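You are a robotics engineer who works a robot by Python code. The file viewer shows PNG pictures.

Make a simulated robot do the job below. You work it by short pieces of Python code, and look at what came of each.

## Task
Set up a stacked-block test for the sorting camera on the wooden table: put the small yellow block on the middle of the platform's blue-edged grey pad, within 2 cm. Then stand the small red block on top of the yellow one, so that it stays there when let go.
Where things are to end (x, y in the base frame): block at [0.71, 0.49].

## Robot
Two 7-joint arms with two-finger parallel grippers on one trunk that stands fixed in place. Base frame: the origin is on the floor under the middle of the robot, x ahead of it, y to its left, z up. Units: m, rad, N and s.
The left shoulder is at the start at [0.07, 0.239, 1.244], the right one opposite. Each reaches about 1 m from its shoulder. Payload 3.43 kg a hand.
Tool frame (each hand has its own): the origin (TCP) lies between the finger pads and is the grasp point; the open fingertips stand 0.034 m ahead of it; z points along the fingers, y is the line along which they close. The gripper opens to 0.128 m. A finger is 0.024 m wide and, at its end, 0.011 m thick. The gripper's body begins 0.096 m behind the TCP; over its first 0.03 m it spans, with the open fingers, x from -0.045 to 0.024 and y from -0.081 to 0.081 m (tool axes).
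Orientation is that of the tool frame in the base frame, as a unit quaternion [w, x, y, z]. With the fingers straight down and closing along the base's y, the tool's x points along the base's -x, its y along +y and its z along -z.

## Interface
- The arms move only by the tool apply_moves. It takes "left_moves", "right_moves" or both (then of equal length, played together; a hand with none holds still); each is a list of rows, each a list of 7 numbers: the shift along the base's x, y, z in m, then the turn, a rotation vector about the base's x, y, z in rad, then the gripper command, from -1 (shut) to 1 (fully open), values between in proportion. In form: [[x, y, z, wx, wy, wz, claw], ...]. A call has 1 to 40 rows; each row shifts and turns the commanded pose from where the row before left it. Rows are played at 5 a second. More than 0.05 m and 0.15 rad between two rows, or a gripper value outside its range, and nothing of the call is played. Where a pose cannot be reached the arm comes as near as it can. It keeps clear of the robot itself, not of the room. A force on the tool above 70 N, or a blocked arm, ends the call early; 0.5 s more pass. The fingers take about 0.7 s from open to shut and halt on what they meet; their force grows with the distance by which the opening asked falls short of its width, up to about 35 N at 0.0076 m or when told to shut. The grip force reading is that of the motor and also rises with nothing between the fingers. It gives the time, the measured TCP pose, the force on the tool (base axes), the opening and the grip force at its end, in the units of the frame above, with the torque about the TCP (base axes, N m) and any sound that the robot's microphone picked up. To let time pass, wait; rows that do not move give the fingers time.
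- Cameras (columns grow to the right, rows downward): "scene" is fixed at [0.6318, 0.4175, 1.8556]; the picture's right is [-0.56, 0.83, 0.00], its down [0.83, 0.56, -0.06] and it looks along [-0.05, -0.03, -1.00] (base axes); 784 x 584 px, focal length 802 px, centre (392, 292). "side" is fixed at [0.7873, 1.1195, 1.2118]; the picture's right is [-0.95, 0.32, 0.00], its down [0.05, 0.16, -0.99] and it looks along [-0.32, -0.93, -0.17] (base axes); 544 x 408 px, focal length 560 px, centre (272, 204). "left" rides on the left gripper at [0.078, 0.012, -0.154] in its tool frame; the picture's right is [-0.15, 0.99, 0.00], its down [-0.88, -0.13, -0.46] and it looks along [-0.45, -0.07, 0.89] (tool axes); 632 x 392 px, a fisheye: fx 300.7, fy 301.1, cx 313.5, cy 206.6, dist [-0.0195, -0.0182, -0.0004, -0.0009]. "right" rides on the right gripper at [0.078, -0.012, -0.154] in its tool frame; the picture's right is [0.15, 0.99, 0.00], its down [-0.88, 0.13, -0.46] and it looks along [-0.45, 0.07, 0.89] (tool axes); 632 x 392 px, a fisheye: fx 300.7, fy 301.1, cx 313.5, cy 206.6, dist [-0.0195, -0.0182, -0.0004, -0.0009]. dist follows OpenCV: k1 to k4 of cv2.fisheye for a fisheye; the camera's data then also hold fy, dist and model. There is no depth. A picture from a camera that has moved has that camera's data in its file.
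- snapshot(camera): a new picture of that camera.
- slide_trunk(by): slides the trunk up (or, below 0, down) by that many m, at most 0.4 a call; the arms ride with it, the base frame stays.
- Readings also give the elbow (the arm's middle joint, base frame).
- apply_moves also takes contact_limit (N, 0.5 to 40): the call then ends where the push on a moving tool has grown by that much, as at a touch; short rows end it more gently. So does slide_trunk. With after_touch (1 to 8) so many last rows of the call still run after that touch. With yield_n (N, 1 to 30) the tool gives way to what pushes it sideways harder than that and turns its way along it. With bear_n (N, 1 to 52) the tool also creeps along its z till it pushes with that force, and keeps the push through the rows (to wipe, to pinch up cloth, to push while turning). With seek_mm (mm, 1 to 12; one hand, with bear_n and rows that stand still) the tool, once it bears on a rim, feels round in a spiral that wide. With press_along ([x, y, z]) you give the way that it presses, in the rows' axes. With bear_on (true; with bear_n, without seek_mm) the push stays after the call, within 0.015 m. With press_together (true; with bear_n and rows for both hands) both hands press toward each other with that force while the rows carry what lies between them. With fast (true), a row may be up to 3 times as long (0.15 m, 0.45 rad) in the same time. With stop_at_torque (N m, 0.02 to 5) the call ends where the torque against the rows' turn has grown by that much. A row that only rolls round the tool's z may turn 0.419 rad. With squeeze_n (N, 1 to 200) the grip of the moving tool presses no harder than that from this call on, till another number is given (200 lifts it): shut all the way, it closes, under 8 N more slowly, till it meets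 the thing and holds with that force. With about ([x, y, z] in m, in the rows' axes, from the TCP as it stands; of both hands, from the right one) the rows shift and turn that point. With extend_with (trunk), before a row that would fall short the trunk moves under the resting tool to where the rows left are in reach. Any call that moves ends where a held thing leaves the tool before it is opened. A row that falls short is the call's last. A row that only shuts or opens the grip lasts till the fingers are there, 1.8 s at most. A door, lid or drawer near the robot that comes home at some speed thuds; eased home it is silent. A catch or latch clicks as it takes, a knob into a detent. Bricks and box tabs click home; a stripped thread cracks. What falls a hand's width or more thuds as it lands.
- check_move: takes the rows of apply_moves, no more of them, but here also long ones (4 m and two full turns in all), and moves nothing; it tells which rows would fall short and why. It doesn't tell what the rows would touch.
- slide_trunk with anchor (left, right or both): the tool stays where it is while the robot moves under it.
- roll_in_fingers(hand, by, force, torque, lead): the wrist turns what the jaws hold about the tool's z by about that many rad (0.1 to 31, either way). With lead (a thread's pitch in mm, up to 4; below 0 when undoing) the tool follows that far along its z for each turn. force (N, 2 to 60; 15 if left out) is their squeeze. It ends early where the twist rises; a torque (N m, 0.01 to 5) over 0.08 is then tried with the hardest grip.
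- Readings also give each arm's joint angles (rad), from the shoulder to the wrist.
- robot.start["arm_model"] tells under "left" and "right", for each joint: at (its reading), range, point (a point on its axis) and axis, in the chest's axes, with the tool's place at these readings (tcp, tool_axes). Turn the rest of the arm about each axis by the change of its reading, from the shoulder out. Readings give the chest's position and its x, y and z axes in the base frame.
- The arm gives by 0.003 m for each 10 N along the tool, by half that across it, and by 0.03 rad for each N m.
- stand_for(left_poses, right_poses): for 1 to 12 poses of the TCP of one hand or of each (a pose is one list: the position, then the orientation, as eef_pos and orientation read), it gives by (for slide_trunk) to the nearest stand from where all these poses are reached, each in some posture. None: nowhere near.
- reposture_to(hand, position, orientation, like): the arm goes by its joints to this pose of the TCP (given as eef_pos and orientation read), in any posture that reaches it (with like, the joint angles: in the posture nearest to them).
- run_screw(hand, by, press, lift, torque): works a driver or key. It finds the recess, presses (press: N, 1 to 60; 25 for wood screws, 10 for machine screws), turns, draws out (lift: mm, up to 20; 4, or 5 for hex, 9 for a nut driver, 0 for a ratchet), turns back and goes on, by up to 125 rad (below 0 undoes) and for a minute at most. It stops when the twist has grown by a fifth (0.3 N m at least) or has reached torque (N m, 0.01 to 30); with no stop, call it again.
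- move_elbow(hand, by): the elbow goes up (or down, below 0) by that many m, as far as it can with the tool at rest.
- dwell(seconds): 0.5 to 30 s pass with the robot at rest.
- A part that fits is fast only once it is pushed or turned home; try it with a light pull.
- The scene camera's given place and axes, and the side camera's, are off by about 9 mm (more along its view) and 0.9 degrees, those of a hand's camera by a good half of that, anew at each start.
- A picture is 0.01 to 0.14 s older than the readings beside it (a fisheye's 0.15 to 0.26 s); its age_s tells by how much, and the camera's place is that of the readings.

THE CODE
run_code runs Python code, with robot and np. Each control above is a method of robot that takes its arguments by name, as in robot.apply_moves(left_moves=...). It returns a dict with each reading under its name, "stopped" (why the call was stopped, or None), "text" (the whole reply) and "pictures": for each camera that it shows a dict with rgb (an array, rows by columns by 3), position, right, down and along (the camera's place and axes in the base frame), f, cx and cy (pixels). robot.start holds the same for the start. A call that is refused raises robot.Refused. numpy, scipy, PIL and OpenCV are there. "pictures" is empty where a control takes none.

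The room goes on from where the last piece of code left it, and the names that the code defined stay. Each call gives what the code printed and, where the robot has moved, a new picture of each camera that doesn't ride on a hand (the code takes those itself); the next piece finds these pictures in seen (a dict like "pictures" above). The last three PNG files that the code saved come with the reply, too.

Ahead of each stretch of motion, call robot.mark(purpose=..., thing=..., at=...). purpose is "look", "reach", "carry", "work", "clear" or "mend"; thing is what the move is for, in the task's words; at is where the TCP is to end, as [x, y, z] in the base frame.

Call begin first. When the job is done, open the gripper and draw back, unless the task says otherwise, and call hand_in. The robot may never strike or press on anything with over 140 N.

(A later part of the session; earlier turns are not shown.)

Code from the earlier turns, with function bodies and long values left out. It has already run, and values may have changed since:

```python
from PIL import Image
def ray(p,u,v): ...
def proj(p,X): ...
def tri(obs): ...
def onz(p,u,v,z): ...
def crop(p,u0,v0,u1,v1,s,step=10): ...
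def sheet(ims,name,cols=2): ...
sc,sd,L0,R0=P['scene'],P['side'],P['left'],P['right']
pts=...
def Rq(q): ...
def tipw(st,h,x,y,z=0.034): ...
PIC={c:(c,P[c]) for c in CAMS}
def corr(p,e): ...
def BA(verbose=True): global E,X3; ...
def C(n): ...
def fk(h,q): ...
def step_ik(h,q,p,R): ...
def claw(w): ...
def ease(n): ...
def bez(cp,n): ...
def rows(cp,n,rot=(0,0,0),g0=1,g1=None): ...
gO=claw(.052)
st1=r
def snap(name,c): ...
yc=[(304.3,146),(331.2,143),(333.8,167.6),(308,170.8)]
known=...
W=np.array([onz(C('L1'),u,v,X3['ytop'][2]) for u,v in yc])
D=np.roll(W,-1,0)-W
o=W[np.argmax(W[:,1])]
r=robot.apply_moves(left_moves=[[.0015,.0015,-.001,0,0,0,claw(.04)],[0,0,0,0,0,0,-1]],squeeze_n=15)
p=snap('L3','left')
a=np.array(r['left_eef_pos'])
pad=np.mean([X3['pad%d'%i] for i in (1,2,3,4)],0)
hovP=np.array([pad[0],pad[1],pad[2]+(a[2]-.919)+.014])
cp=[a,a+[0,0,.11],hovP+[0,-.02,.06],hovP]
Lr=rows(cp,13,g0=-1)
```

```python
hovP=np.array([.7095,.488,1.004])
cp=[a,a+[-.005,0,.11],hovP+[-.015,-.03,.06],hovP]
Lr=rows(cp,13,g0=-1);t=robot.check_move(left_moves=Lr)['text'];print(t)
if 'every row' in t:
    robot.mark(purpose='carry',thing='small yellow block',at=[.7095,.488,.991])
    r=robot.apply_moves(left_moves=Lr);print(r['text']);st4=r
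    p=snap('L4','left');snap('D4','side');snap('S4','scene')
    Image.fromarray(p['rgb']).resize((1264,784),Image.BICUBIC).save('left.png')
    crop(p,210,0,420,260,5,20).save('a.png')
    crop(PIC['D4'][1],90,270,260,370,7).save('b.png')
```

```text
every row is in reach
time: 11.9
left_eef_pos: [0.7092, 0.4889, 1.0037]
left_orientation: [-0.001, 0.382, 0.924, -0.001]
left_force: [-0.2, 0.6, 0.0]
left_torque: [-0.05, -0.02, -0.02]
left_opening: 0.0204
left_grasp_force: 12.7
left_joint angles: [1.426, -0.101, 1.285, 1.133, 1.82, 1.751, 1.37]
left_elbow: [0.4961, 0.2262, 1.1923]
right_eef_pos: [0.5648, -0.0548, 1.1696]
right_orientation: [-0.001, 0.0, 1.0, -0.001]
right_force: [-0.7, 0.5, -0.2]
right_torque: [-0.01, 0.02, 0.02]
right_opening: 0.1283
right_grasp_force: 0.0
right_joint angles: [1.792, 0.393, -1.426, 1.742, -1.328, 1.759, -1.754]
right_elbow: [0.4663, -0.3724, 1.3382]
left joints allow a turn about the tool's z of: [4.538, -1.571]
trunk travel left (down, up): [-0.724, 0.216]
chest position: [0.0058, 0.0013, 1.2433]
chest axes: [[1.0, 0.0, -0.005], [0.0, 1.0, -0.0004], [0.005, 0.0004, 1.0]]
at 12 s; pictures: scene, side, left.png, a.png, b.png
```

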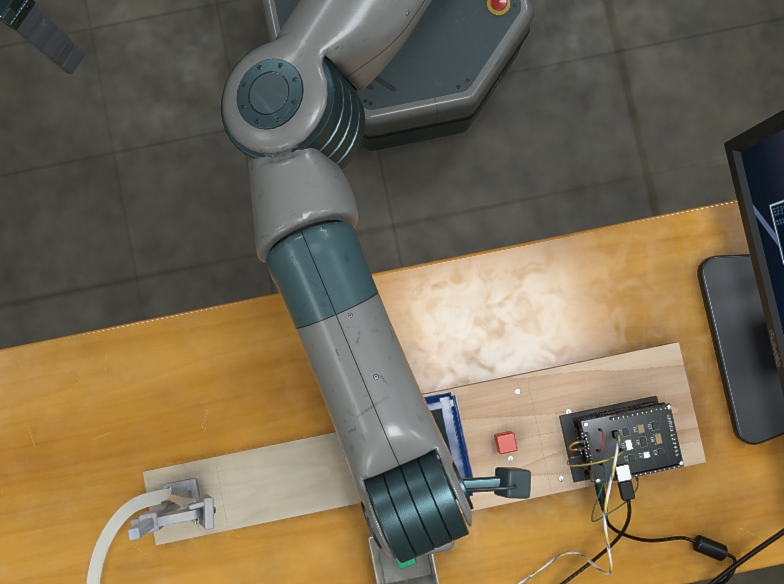

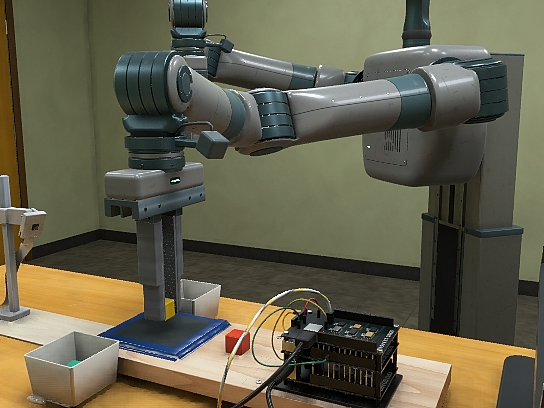

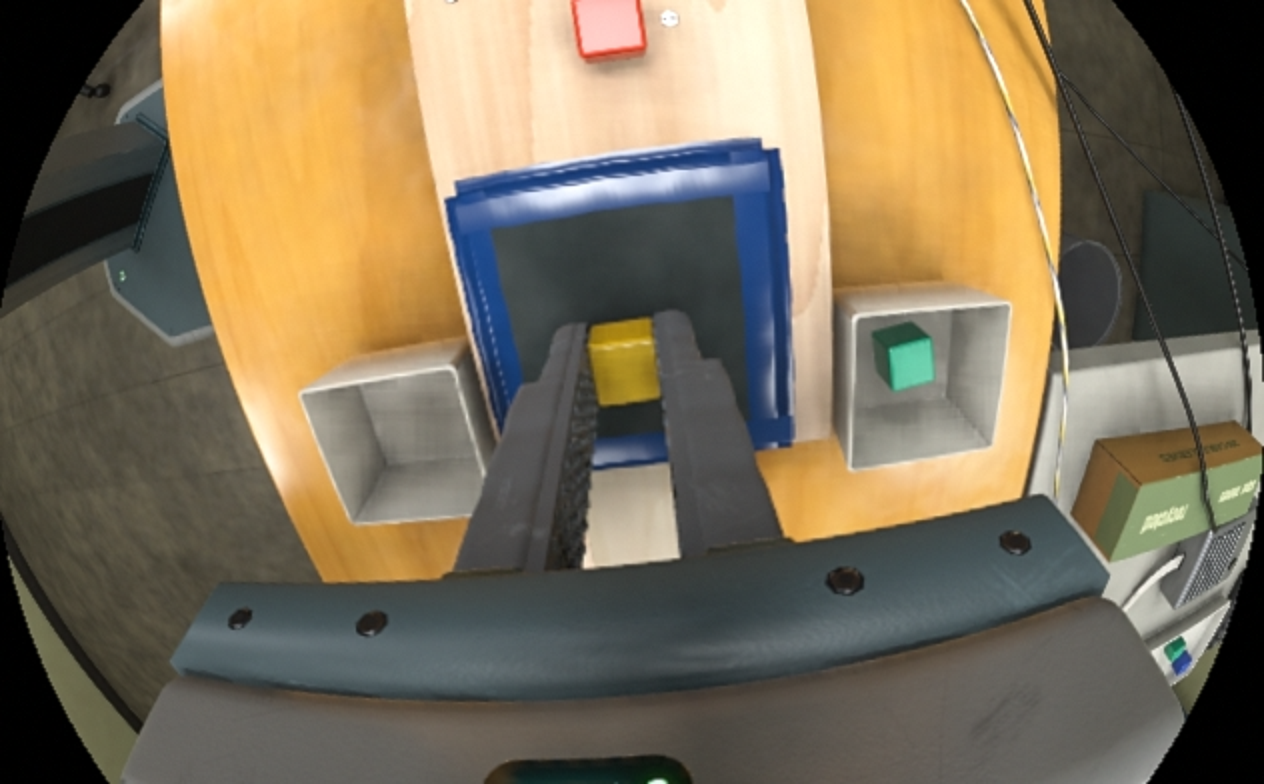

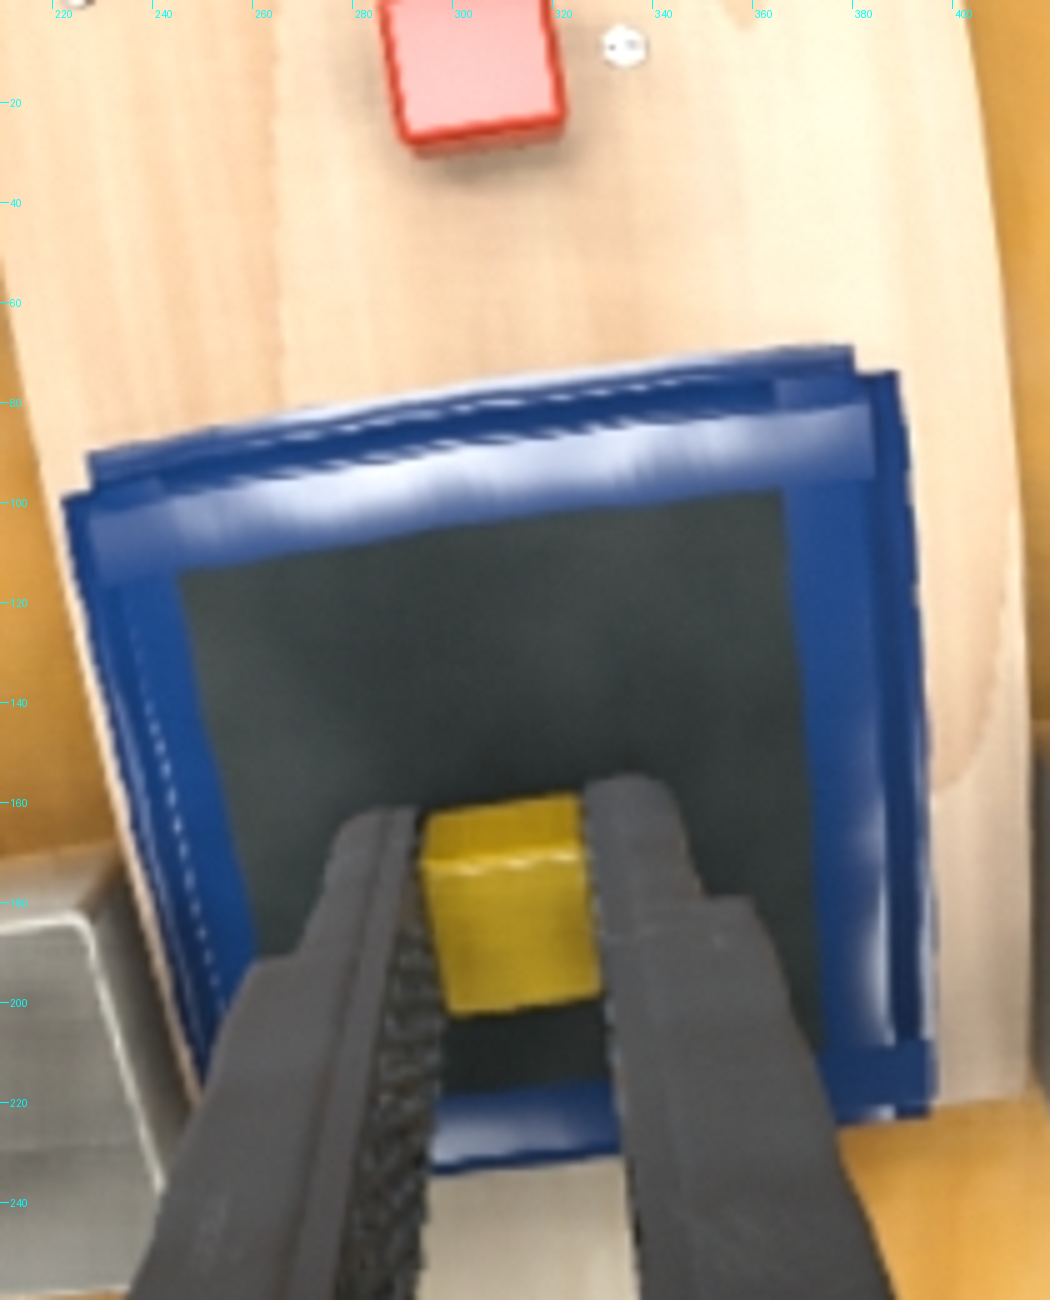

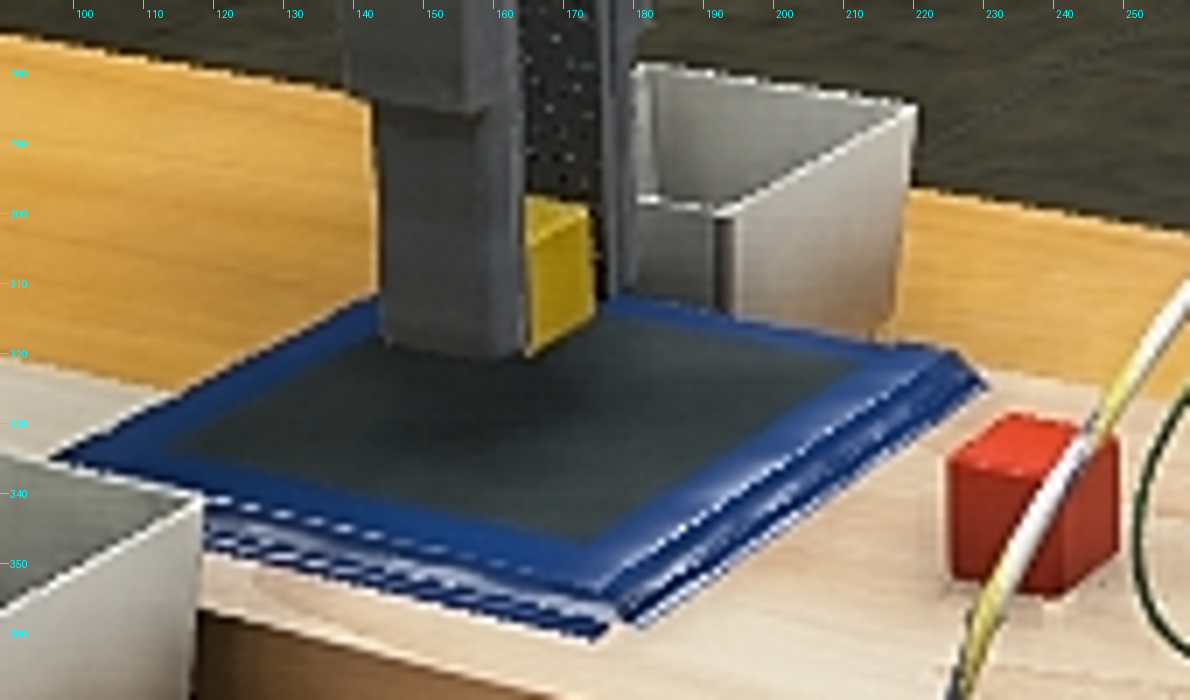

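```python
pts['pad2'].append(('L4',245,114));pts['pad3'].append(('L4',366,97))
pts['ytop'].append(('L2',317.7,183.0))
pts['screw']=[('L4',334,8.7),('scene',509.9,457.8)]
BA();pad=np.mean([X3['pad%d'%i] for i in (1,2,3,4)],0);print(pad)
robot.mark(purpose='carry',thing='small yellow block',at=[.7095,.488,.991])
r=robot.apply_moves(left_moves=[[0,-.0005,-.004,0,0,0,-1]]*2+[[0,0,-.0015,0,0,0,-1]]*7,contact_limit=3);print(r['text']);st5=r
p=snap('L5','left');snap('D5','side')
sheet([crop(p,255,115,375,235,6),crop(PIC['D5'][1],125,275,205,355,9)],'a.png')
```

```text
cost 40.71573281929903 150 2.949917418822322
scene [-0.0076 -0.0109 -0.0093  0.0137  0.0042  0.0082]
side [-0.0039 -0.0001 -0.0155 -0.0021  0.006   0.    ]
left [ 0.0002  0.0055  0.0054 -0.0047  0.0009 -0.0043]
right [-0.0051 -0.0066  0.0069  0.007   0.0068 -0.0054]
ytop [0.7523 0.2567 0.9383] [0.0005 0.0005 0.0012]
rtop [0.6406 0.5699 0.9681] [0.0007 0.0008 0.0011]
pad1 [0.7089 0.4287 0.9525] [0.0007 0.0008 0.001 ]
pad2 [0.6502 0.4906 0.9524] [0.0005 0.0006 0.001 ]
pad3 [0.7081 0.5491 0.9529] [0.0006 0.0006 0.0011]
pad4 [0.7691 0.4875 0.9527] [0.0008 0.0009 0.0011]
bin1 [0.6613 0.351  0.967 ] [0.0007 0.0008 0.0009]
bin2 [0.6166 0.3959 0.967 ] [0.0007 0.0008 0.0009]
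bin3 [0.6647 0.4443 0.9669] [0.0007 0.0008 0.0009]
bin4 [0.7099 0.3992 0.9669] [0.0007 0.0008 0.0009]
screw [0.6532 0.5878 0.9366] [0.0008 0.0023 0.0118]
[0.70909091 0.4889808  0.95263443]
time: 14.1
left_eef_pos: [0.7099, 0.4884, 0.9924]
left_orientation: [-0.002, 0.382, 0.924, -0.001]
left_force: [-0.7, 0.6, 0.0]
left_torque: [0.01, -0.01, -0.02]
left_opening: 0.0204
left_grasp_force: 12.7
left_joint angles: [1.41, -0.103, 1.293, 1.136, 1.827, 1.735, 1.372]
left_elbow: [0.4963, 0.2265, 1.1855]
right_eef_pos: [0.5649, -0.0549, 1.1695]
right_orientation: [-0.001, 0.0, 1.0, -0.001]
right_force: [-0.1, 0.0, -0.1]
right_torque: [-0.01, 0.01, 0.05]
right_opening: 0.1283
right_grasp_force: 0.1
right_joint angles: [1.792, 0.391, -1.426, 1.74, -1.328, 1.759, -1.756]
right_elbow: [0.4663, -0.3724, 1.3382]
left joints allow a turn about the tool's z of: [4.538, -1.571]
trunk travel left (down, up): [-0.724, 0.216]
chest position: [0.0055, 0.0012, 1.2432]
chest axes: [[1.0, 0.0001, -0.0048], [-0.0001, 1.0, -0.0003], [0.0048, 0.0003, 1.0]]
stopped in row 9 (left hand): the force on the tool changed by as much as was asked; the commanded pose now lies on the row's line, as far along as the tool got
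at 14 s; pictures: scene, side, a.png
```

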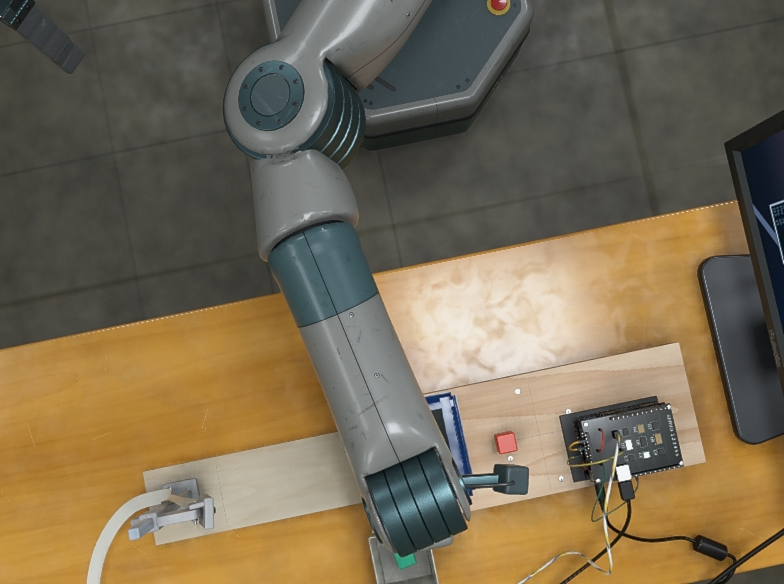

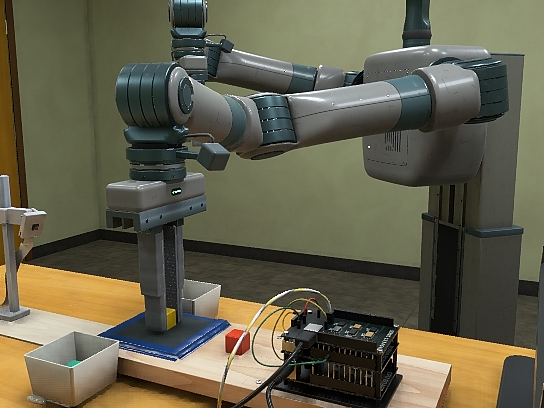

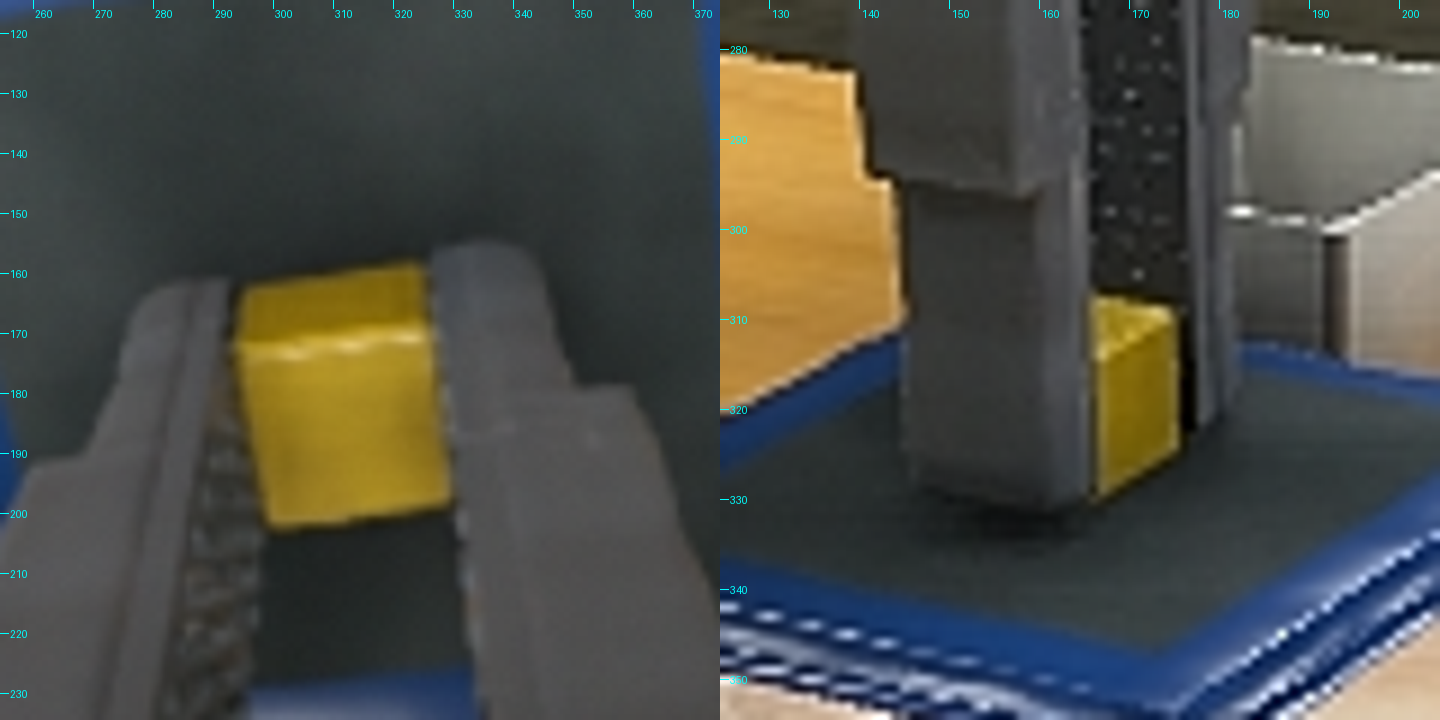

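```python
a=np.array(st5['left_eef_pos'])
robot.mark(purpose='clear',thing='small yellow block',at=list(a))
r=robot.apply_moves(left_moves=[[0,0,0,0,0,0,gO]]);print(r['left_opening'],r['left_eef_pos']);st6=r
p=snap('L6','left');snap('D6','side')
hovR=np.array([.6406,.5703,1.018])
if r['left_opening']>.04:
    robot.mark(purpose='reach',thing='small red block',at=[.6406,.5703,.987])
    r=robot.apply_moves(left_moves=rows([a,a+[0,0,.06],hovR+[0,0,.03],hovR],9,g0=gO));print(r['text']);st7=r
    p7=snap('L7','left');snap('D7','side');snap('S7','scene')
    sheet([crop(p,255,115,375,235,6),crop(PIC['D7'][1],125,275,205,355,9)],'a.png')
    crop(p7,255,125,385,295,7).save('b.png')
    print(proj(C('L7'),X3['rtop']))
```

```text
0.0525 [0.7103, 0.486, 0.99]
time: 17.1
left_eef_pos: [0.6408, 0.5702, 1.0161]
left_orientation: [0.0, 0.381, 0.924, 0.0]
left_force: [0.5, 0.3, 0.1]
left_torque: [0.01, -0.03, 0.0]
left_opening: 0.0525
left_grasp_force: 0.0
left_joint angles: [1.457, -0.016, 1.351, 1.292, 1.749, 1.744, 1.114]
left_elbow: [0.4973, 0.2653, 1.2039]
right_eef_pos: [0.5648, -0.0545, 1.1697]
right_orientation: [-0.001, 0.0, 1.0, -0.001]
right_force: [-0.7, -0.3, -1.0]
right_torque: [-0.01, 0.03, 0.02]
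right_opening: 0.1283
right_grasp_force: 0.1
right_joint angles: [1.792, 0.393, -1.426, 1.742, -1.33, 1.758, -1.754]
right_elbow: [0.4679, -0.3703, 1.3429]
left joints allow a turn about the tool's z of: [4.189, -1.745]
trunk travel left (down, up): [-0.724, 0.216]
chest position: [0.0055, 0.0005, 1.2449]
chest axes: [[1.0, 0.0, -0.0048], [0.0, 1.0, -0.0007], [0.0048, 0.0007, 1.0]]
[314.41253488 167.4588624 ]
at 17 s; pictures: scene, side, a.png, b.png
```

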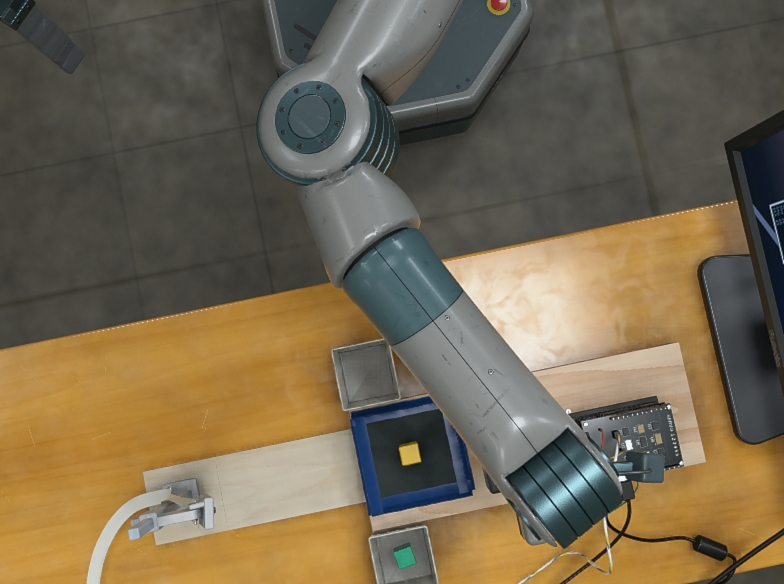

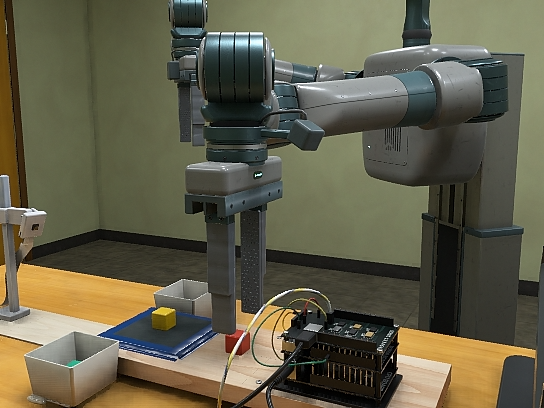

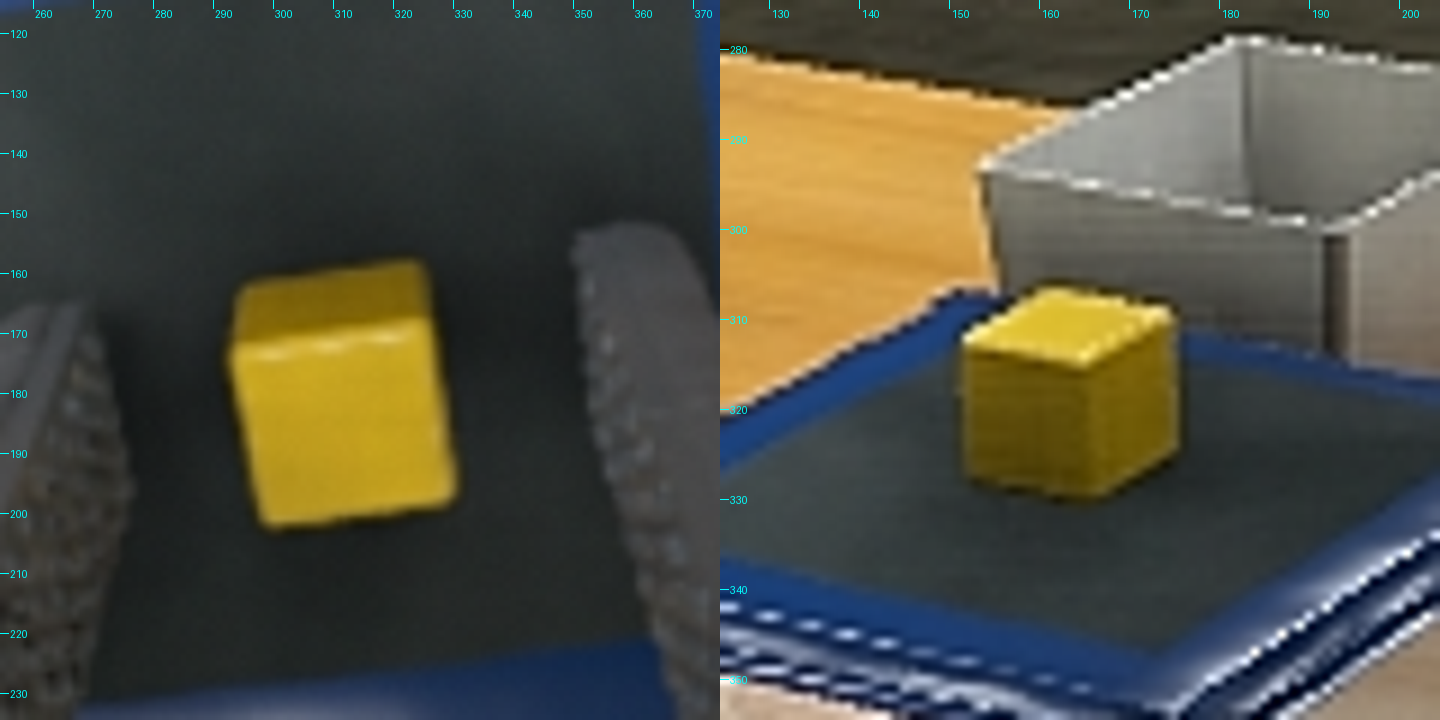

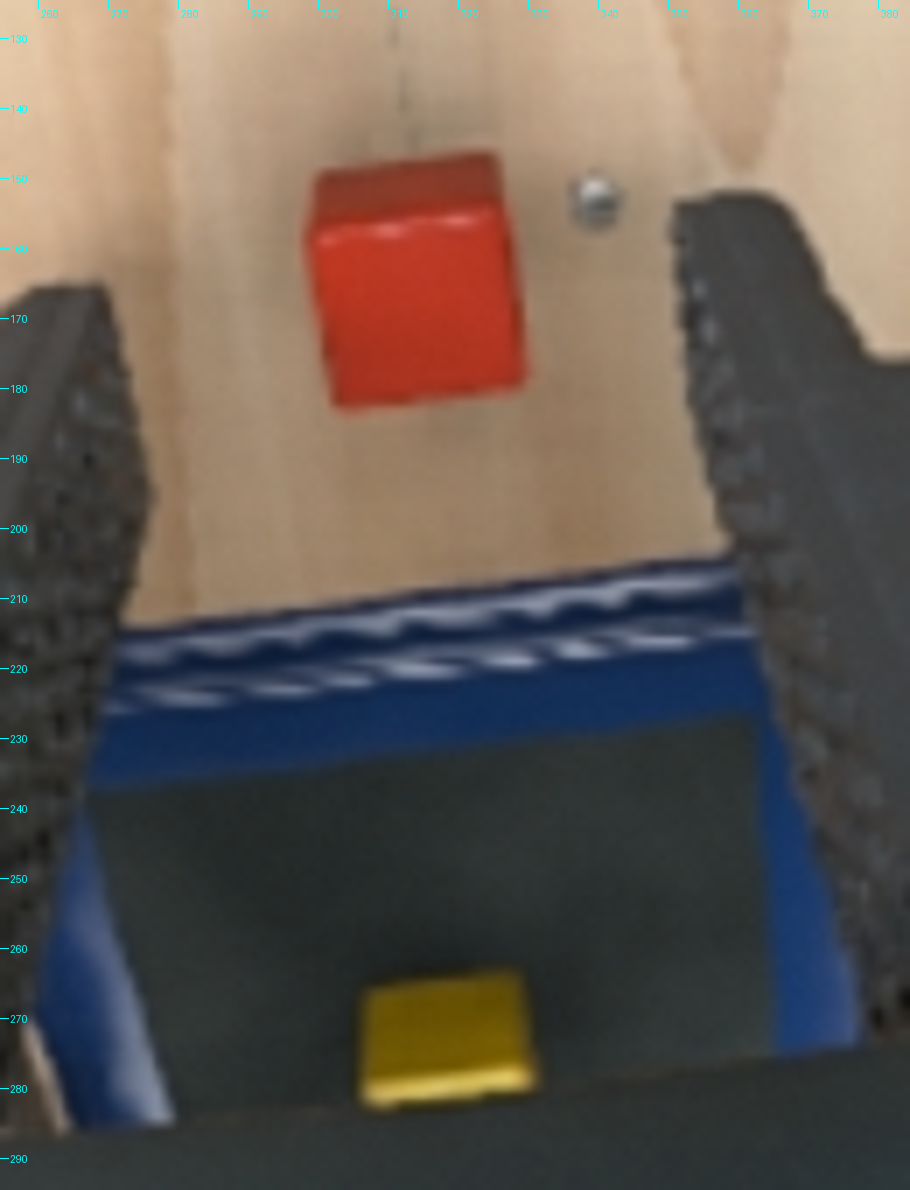

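```python
rc=[(298,157.3),(326.8,153.7),(330,179.7),(302.3,183)]
W=np.array([onz(C('L7'),u,v,.9683) for u,v in rc]);D=np.roll(W,-1,0)-W
print(W.mean(0),np.linalg.norm(D,axis=1).round(4),np.degrees(np.arctan2(D[:,1],D[:,0])).round(1))
print('screw',tri([(C('L7'),339.6,153),(C('L4'),334,8.7)]))
robot.mark(purpose='reach',thing='small red block',at=[.6410,.5702,.988])
r=robot.apply_moves(left_moves=rows([[0,0,0],[.0006,.0002,-.029]],4,g0=gO,g1=claw(.042)));print(r['left_eef_pos'],r['left_force'],r['stopped'])
if abs(r['left_force'][2])<3:
    r=robot.apply_moves(left_moves=[[0,0,0,0,0,0,-1]],squeeze_n=15);print(r['text']);st8=r
p=snap('L8','left');snap('D8','side');snap('S8','scene')
sheet([crop(p,255,115,375,235,6),crop(PIC['D8'][1],200,295,280,375,9)],'a.png')
crop(PIC['S8'][1],370,415,450,495,10).save('b.png')
```

```text
[0.64098904 0.56926158 0.9683    ] [0.0201 0.0196 0.02   0.0196] [  44.5  -45.3 -135.6  135. ]
screw (array([0.65365016, 0.58534304, 0.9475776 ]), [0.0004, 0.0004])
[0.6411, 0.5699, 0.9872] [0.1, 0.9, -0.2] None
time: 21.2
left_eef_pos: [0.6405, 0.5695, 0.9884]
left_orientation: [0.002, 0.381, 0.924, 0.002]
left_force: [0.1, -0.5, 0.9]
left_mean force: [-0.21, 0.03, 0.15]
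left_torque: [0.01, 0.02, 0.03]
left_opening: 0.0204
left_grasp_force: 12.7
left_joint angles: [1.421, -0.021, 1.375, 1.29, 1.777, 1.705, 1.121]
left_elbow: [0.494, 0.2646, 1.1886]
right_eef_pos: [0.5648, -0.0546, 1.1697]
right_orientation: [-0.001, 0.0, 1.0, -0.001]
right_force: [0.4, 0.4, -0.4]
right_mean force: [0.01, 0.14, 0.02]
right_torque: [-0.04, -0.02, 0.02]
right_opening: 0.1283
right_grasp_force: 0.0
right_joint angles: [1.792, 0.393, -1.426, 1.742, -1.33, 1.758, -1.754]
right_elbow: [0.4679, -0.3703, 1.3429]
left joints allow a turn about the tool's z of: [4.189, -1.745]
trunk travel left (down, up): [-0.724, 0.216]
chest position: [0.0055, 0.0005, 1.245]
chest axes: [[1.0, 0.0, -0.0048], [0.0, 1.0, -0.0006], [0.0048, 0.0006, 1.0]]
at 21 s; pictures: scene, side, a.png, b.png
```

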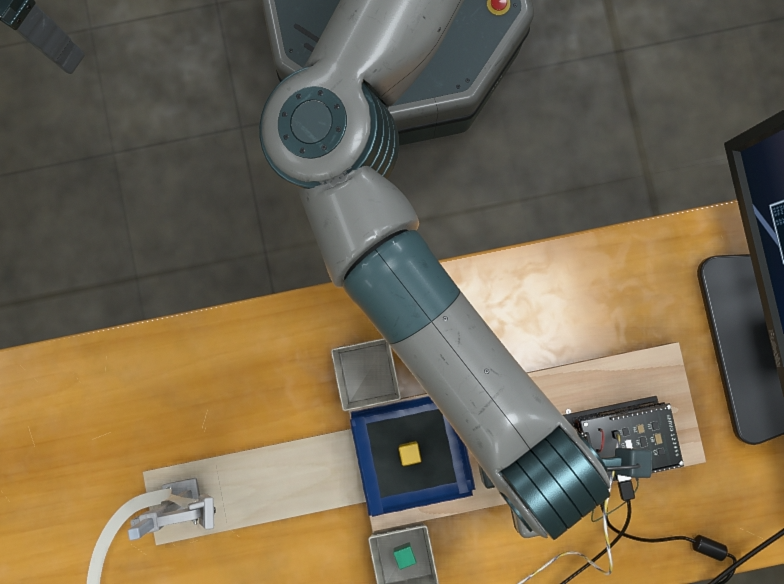

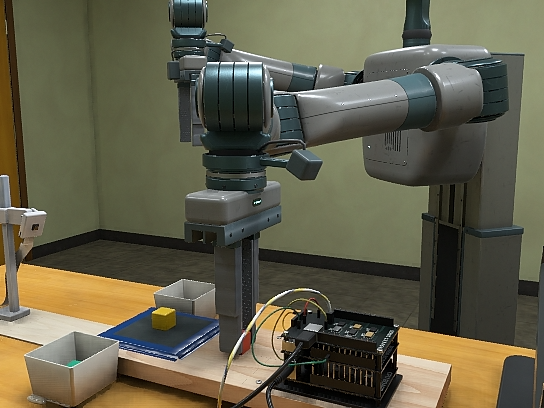

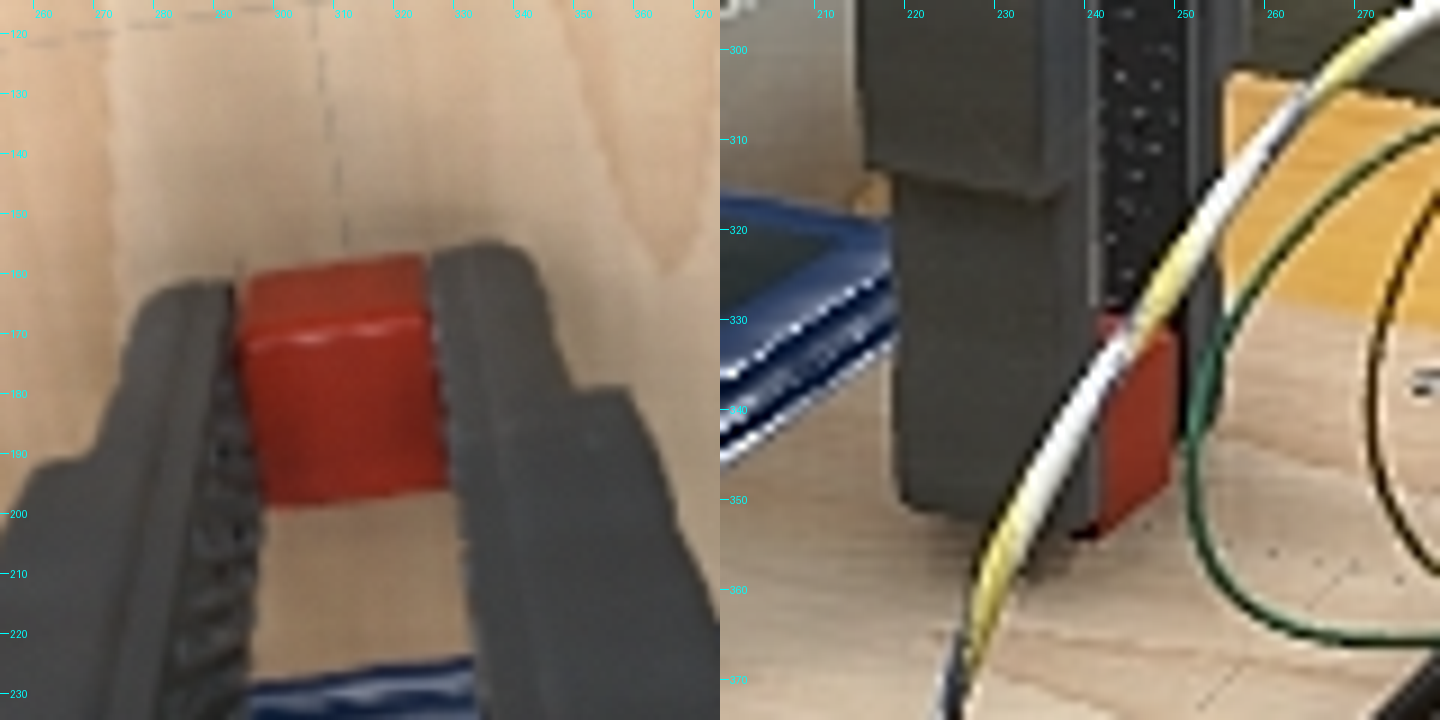

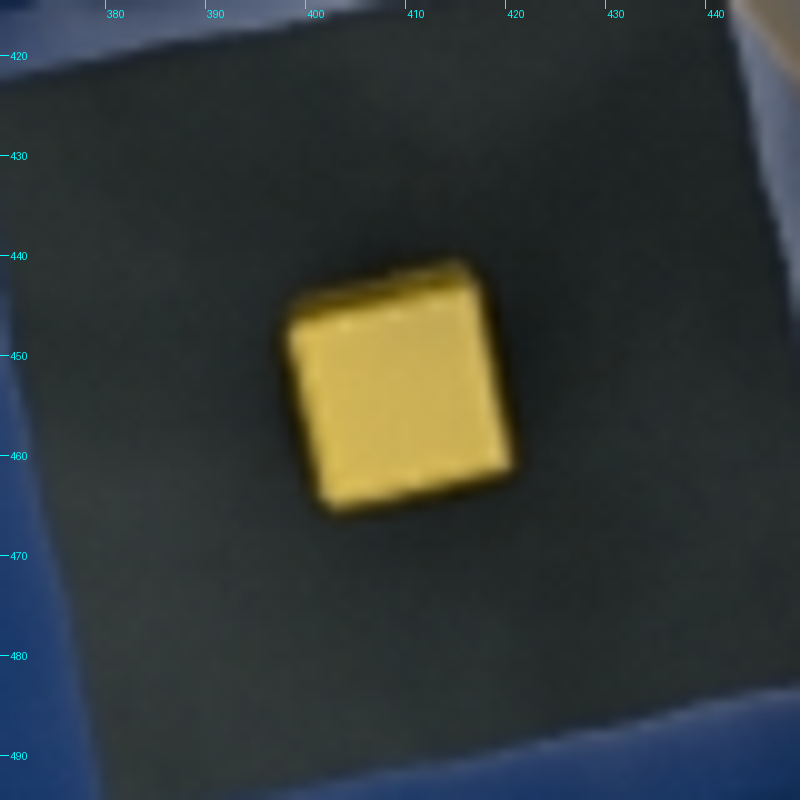

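```python
Y=onz(C('scene'),409.5,454.2,.9727);Rr0=onz(C('scene'),506.7,443.0,.9681);print(Y,Rr0,Y-Rr0)
a=np.array(st8['left_eef_pos']);b=a+(Y-Rr0)+[0,0,.02+.010];print(b)
b[:2]=(b[:2]+[.7101,.4875])/2
robot.mark(purpose='carry',thing='small red block',at=[float(b[0]),float(b[1]),1.013])
r=robot.apply_moves(left_moves=rows([a,a+[0,0,.065],b+[0,0,.035],b],10,g0=-1));print(r['text']);st9=r
p=snap('L9','left');snap('D9','side')
sheet([crop(p,270,130,350,210,10),crop(PIC['D9'][1],135,272,195,337,12)],'a.png')
```

```text
[0.70967372 0.4865903  0.9727    ] [0.64063719 0.57010691 0.9681    ] [ 0.06903653 -0.08351661  0.0046    ]
[0.70953653 0.48598339 1.023     ]
time: 23.5
left_eef_pos: [0.7005, 0.4986, 1.0405]
left_orientation: [0.0, 0.381, 0.925, -0.001]
left_force: [0.3, 0.3, -0.6]
left_torque: [-0.04, 0.0, 0.0]
left_opening: 0.0
left_grasp_force: 27.5
left_joint angles: [1.508, -0.099, 1.342, 1.164, 1.724, 1.749, 1.316]
left_elbow: [0.5042, 0.2294, 1.2261]
right_eef_pos: [0.5647, -0.0548, 1.1697]
right_orientation: [-0.001, 0.0, 1.0, -0.001]
right_force: [0.7, -0.7, -0.3]
right_torque: [-0.04, 0.01, 0.04]
right_opening: 0.1283
right_grasp_force: 0.0
right_joint angles: [1.792, 0.393, -1.426, 1.742, -1.33, 1.758, -1.754]
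right_elbow: [0.4679, -0.3703, 1.3429]
left joints allow a turn about the tool's z of: [4.363, -1.571]
trunk travel left (down, up): [-0.725, 0.215]
chest position: [0.0056, 0.0002, 1.2449]
chest axes: [[1.0, 0.0, -0.0049], [0.0, 1.0, -0.0004], [0.0049, 0.0004, 1.0]]
stopped in row 8 (left hand): the held thing left the tool; the commanded pose is now the measured one
at 24 s; pictures: scene, side, a.png
```

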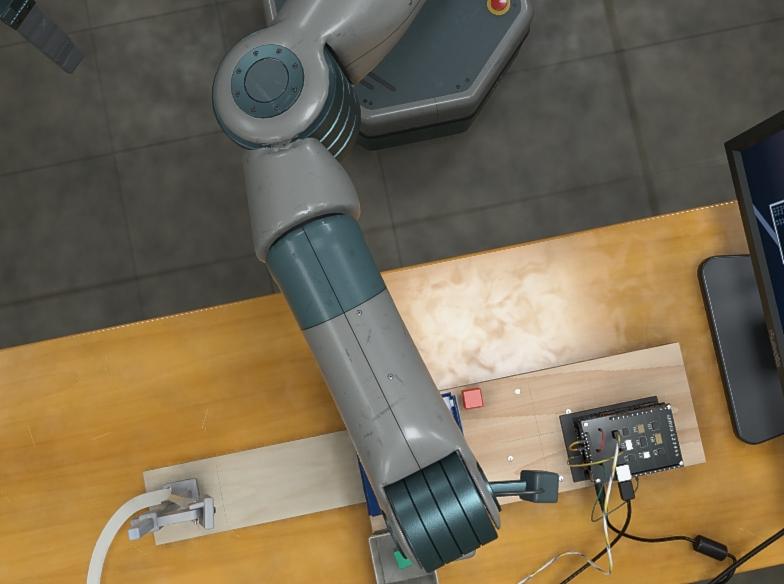

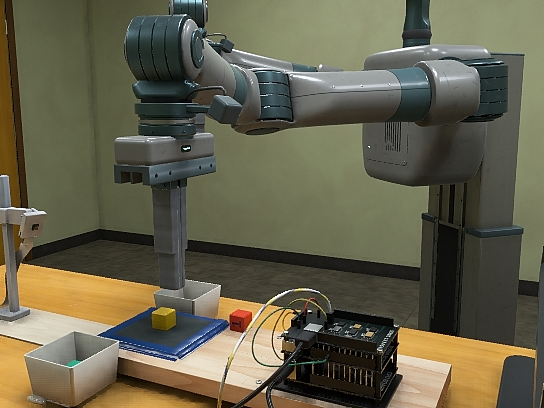

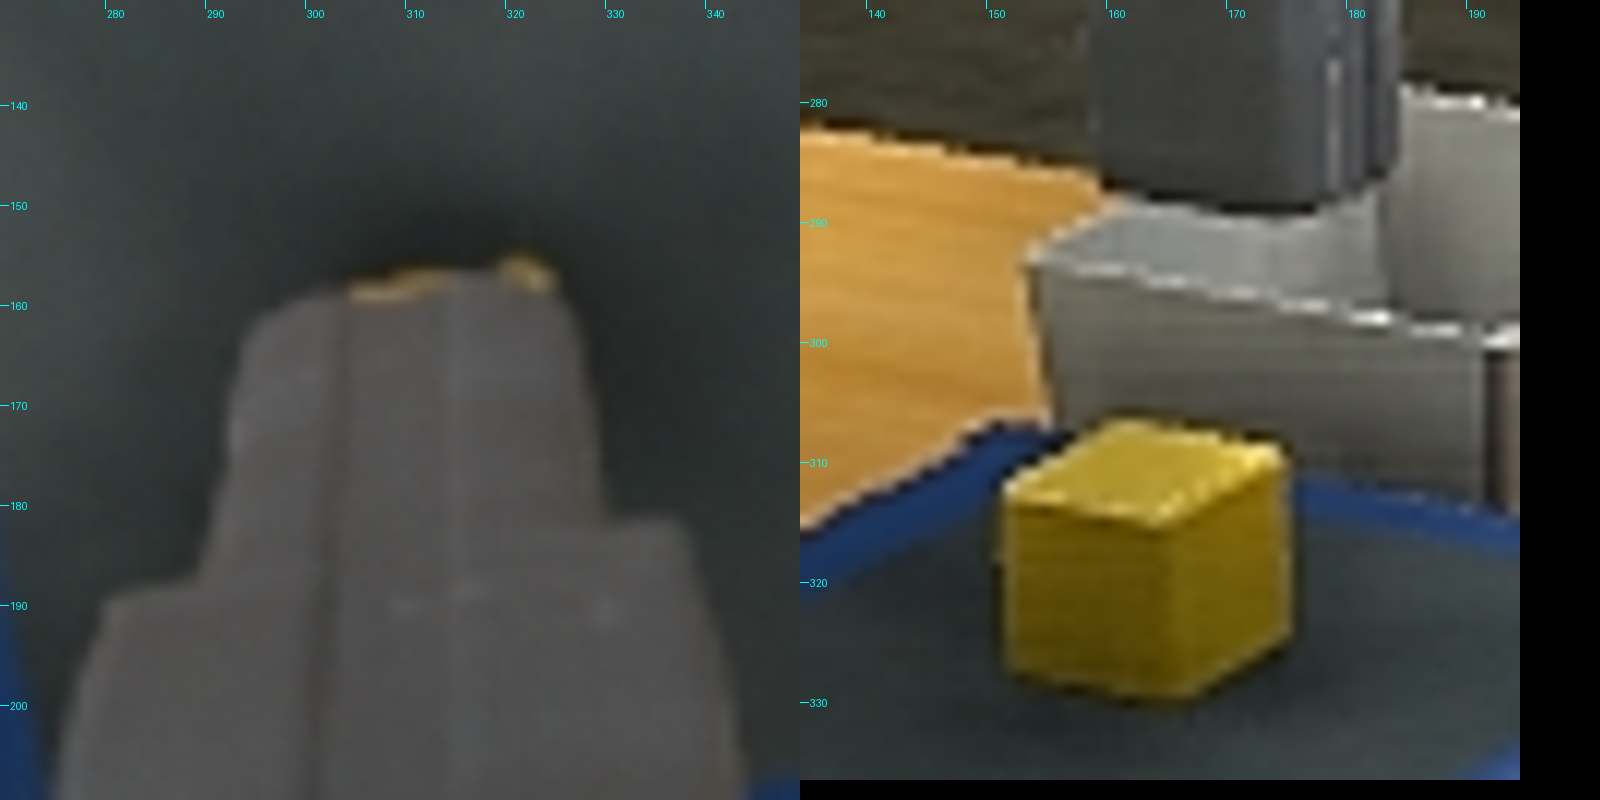

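```python
p=snap('L9','left');snap('D9','side');snap('S9','scene')
Image.fromarray(p['rgb']).resize((1264,784),Image.BICUBIC).save('left.png')
sheet([crop(PIC['S9'][1],440,370,500,430,12),crop(PIC['D9'][1],210,292,270,352,12)],'a.png')
X=onz(C('scene'),472.5,398.5,.968);print(X);u,v=proj(C('L9'),X);print(u,v)
crop(p,int(u)-45,int(v)-35,int(u)+45,int(v)+55,10).save('b.png')
```

```text
[0.6204708 0.5118661 0.968    ]
235.93956699118309 83.93222389907469
at 24 s; pictures: left.png, a.png, b.png
```

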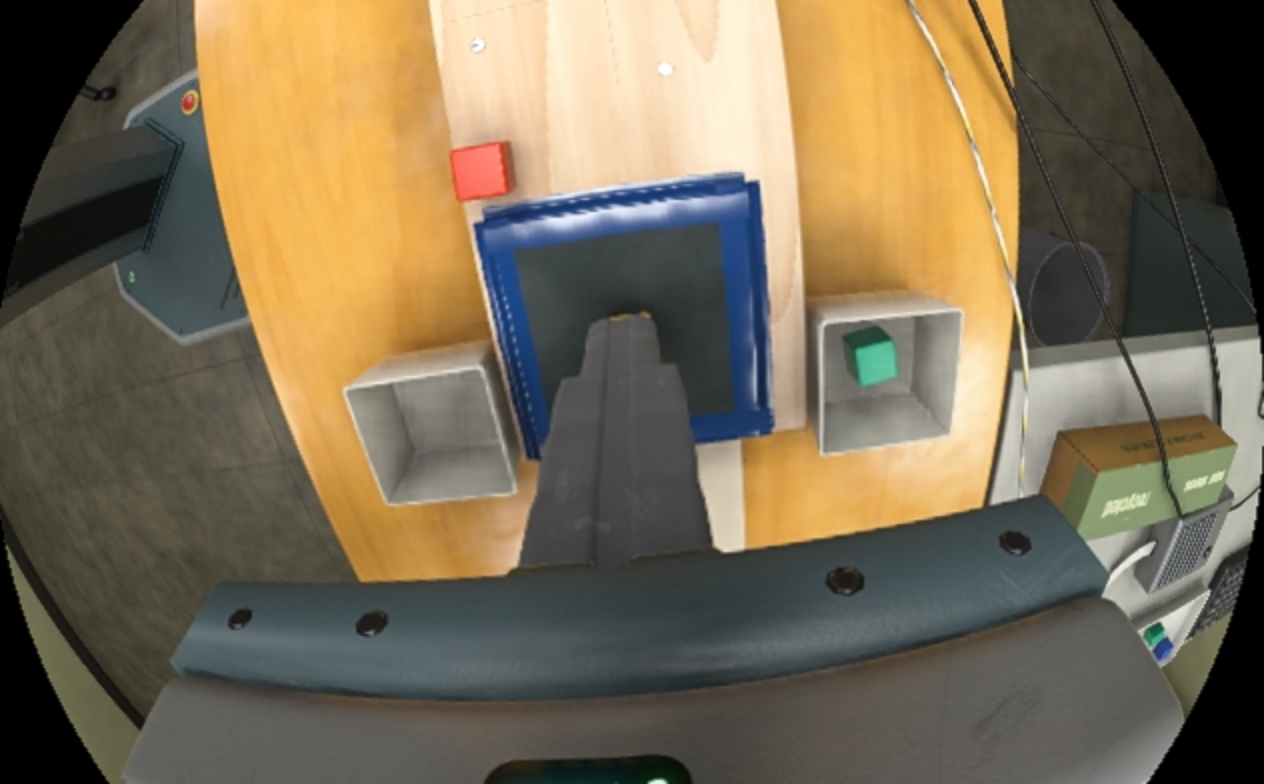

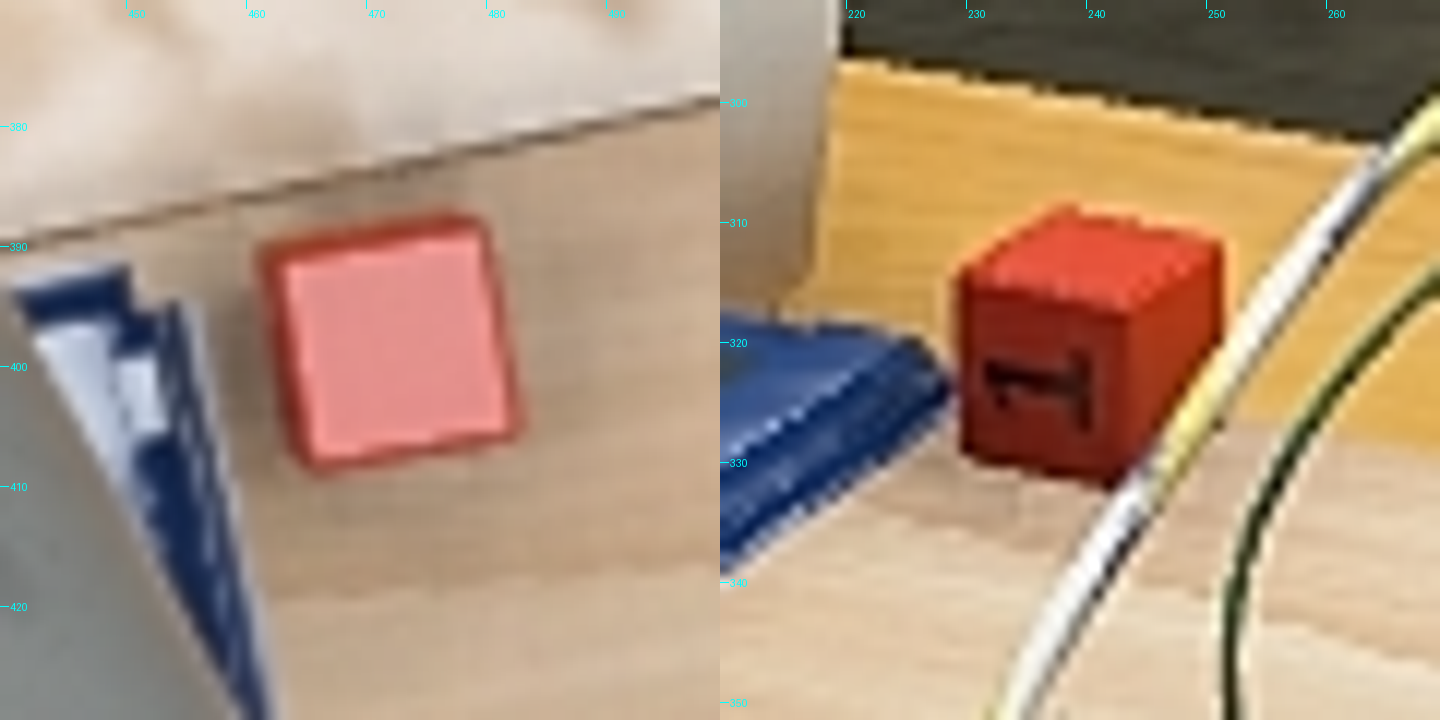

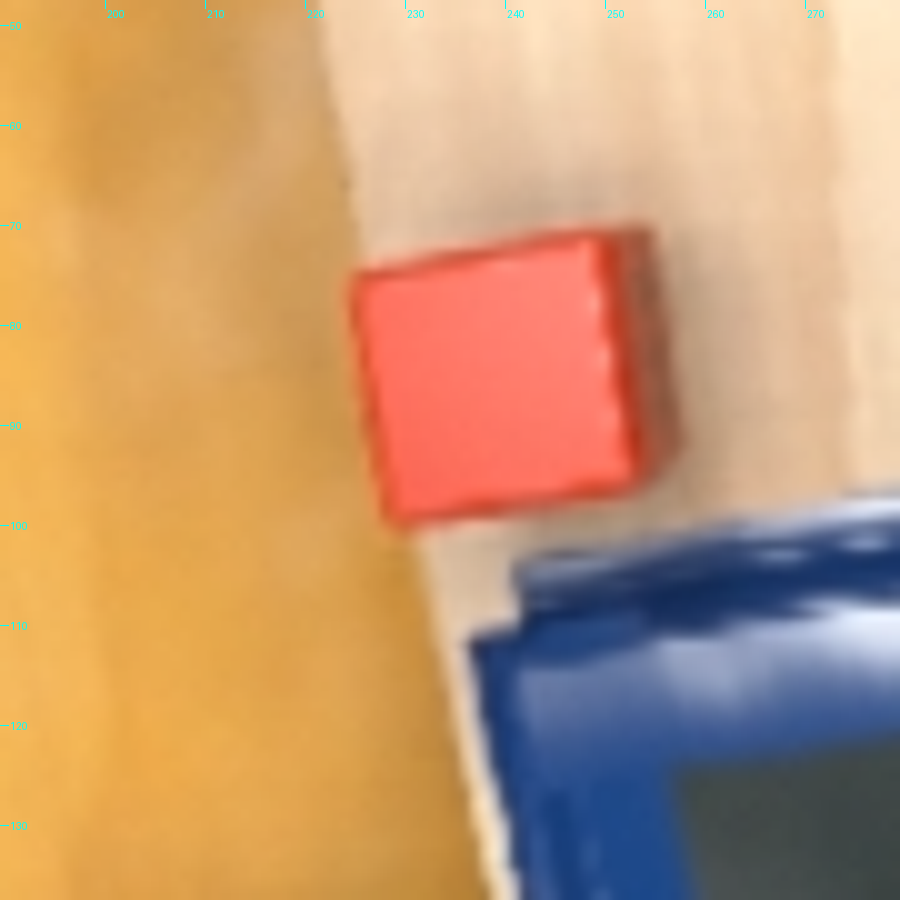

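```python
sc4=[(462.7,391),(480,388.2),(483,406),(465.3,409)];l4=[(224.5,74.5),(250.5,70.3),(254,96.3),(228.5,100.7)]
T,e=tri([(C('S9'),*np.mean(sc4,0)),(C('L9'),*np.mean(l4,0)),(C('D9'),240.7,313)]);print(T,e)
for n,cs in(('S9',sc4),('L9',l4)):
    W=np.array([onz(C(n),u,v,.968) for u,v in cs]);D=np.roll(W,-1,0)-W
    print(n,W.mean(0),np.linalg.norm(D,axis=1).round(4),np.degrees(np.arctan2(D[:,1],D[:,0])).round(1))
print('pad2',onz(C('L9'),256.7,124,.9525),X3['pad2'],'pad3',onz(C('L9'),359.5,111.3,.9525),X3['pad3'])
o=onz(C('D9'),243.3,317.6,.968);print([(h,proj(C('D9'),o-[0,0,h]).round(1)) for h in(.018,.02,.022)])
sheet([crop(PIC['L4'][1],280,0,330,45,12),crop(R0,550,207,580,237,18),crop(PIC['L5'][1],280,0,330,45,12),crop(sc,490,425,522,457,17)],'a.png')
```

```text
[0.6213424  0.51227932 0.96808105] [0.001, 0.002, 0.0011]
S9 [0.62035692 0.51212401 0.968     ] [0.0195 0.0199 0.02   0.02  ] [ 132.5   42.6  -47.1 -138.7]
L9 [0.6232021  0.51228347 0.968     ] [0.0201 0.0201 0.0201 0.0207] [  41.6  -47.5 -136.8  132.7]
pad2 [0.65068805 0.49074745 0.9525    ] [0.65018106 0.49057184 0.95242605] pad3 [0.71047717 0.54864428 0.9525    ] [0.70814167 0.54913376 0.9528707 ]
[(0.018, array([243.4, 332. ])), (0.02, array([243.4, 333.5])), (0.022, array([243.4, 335.1]))]
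at 24 s; pictures: a.png
```

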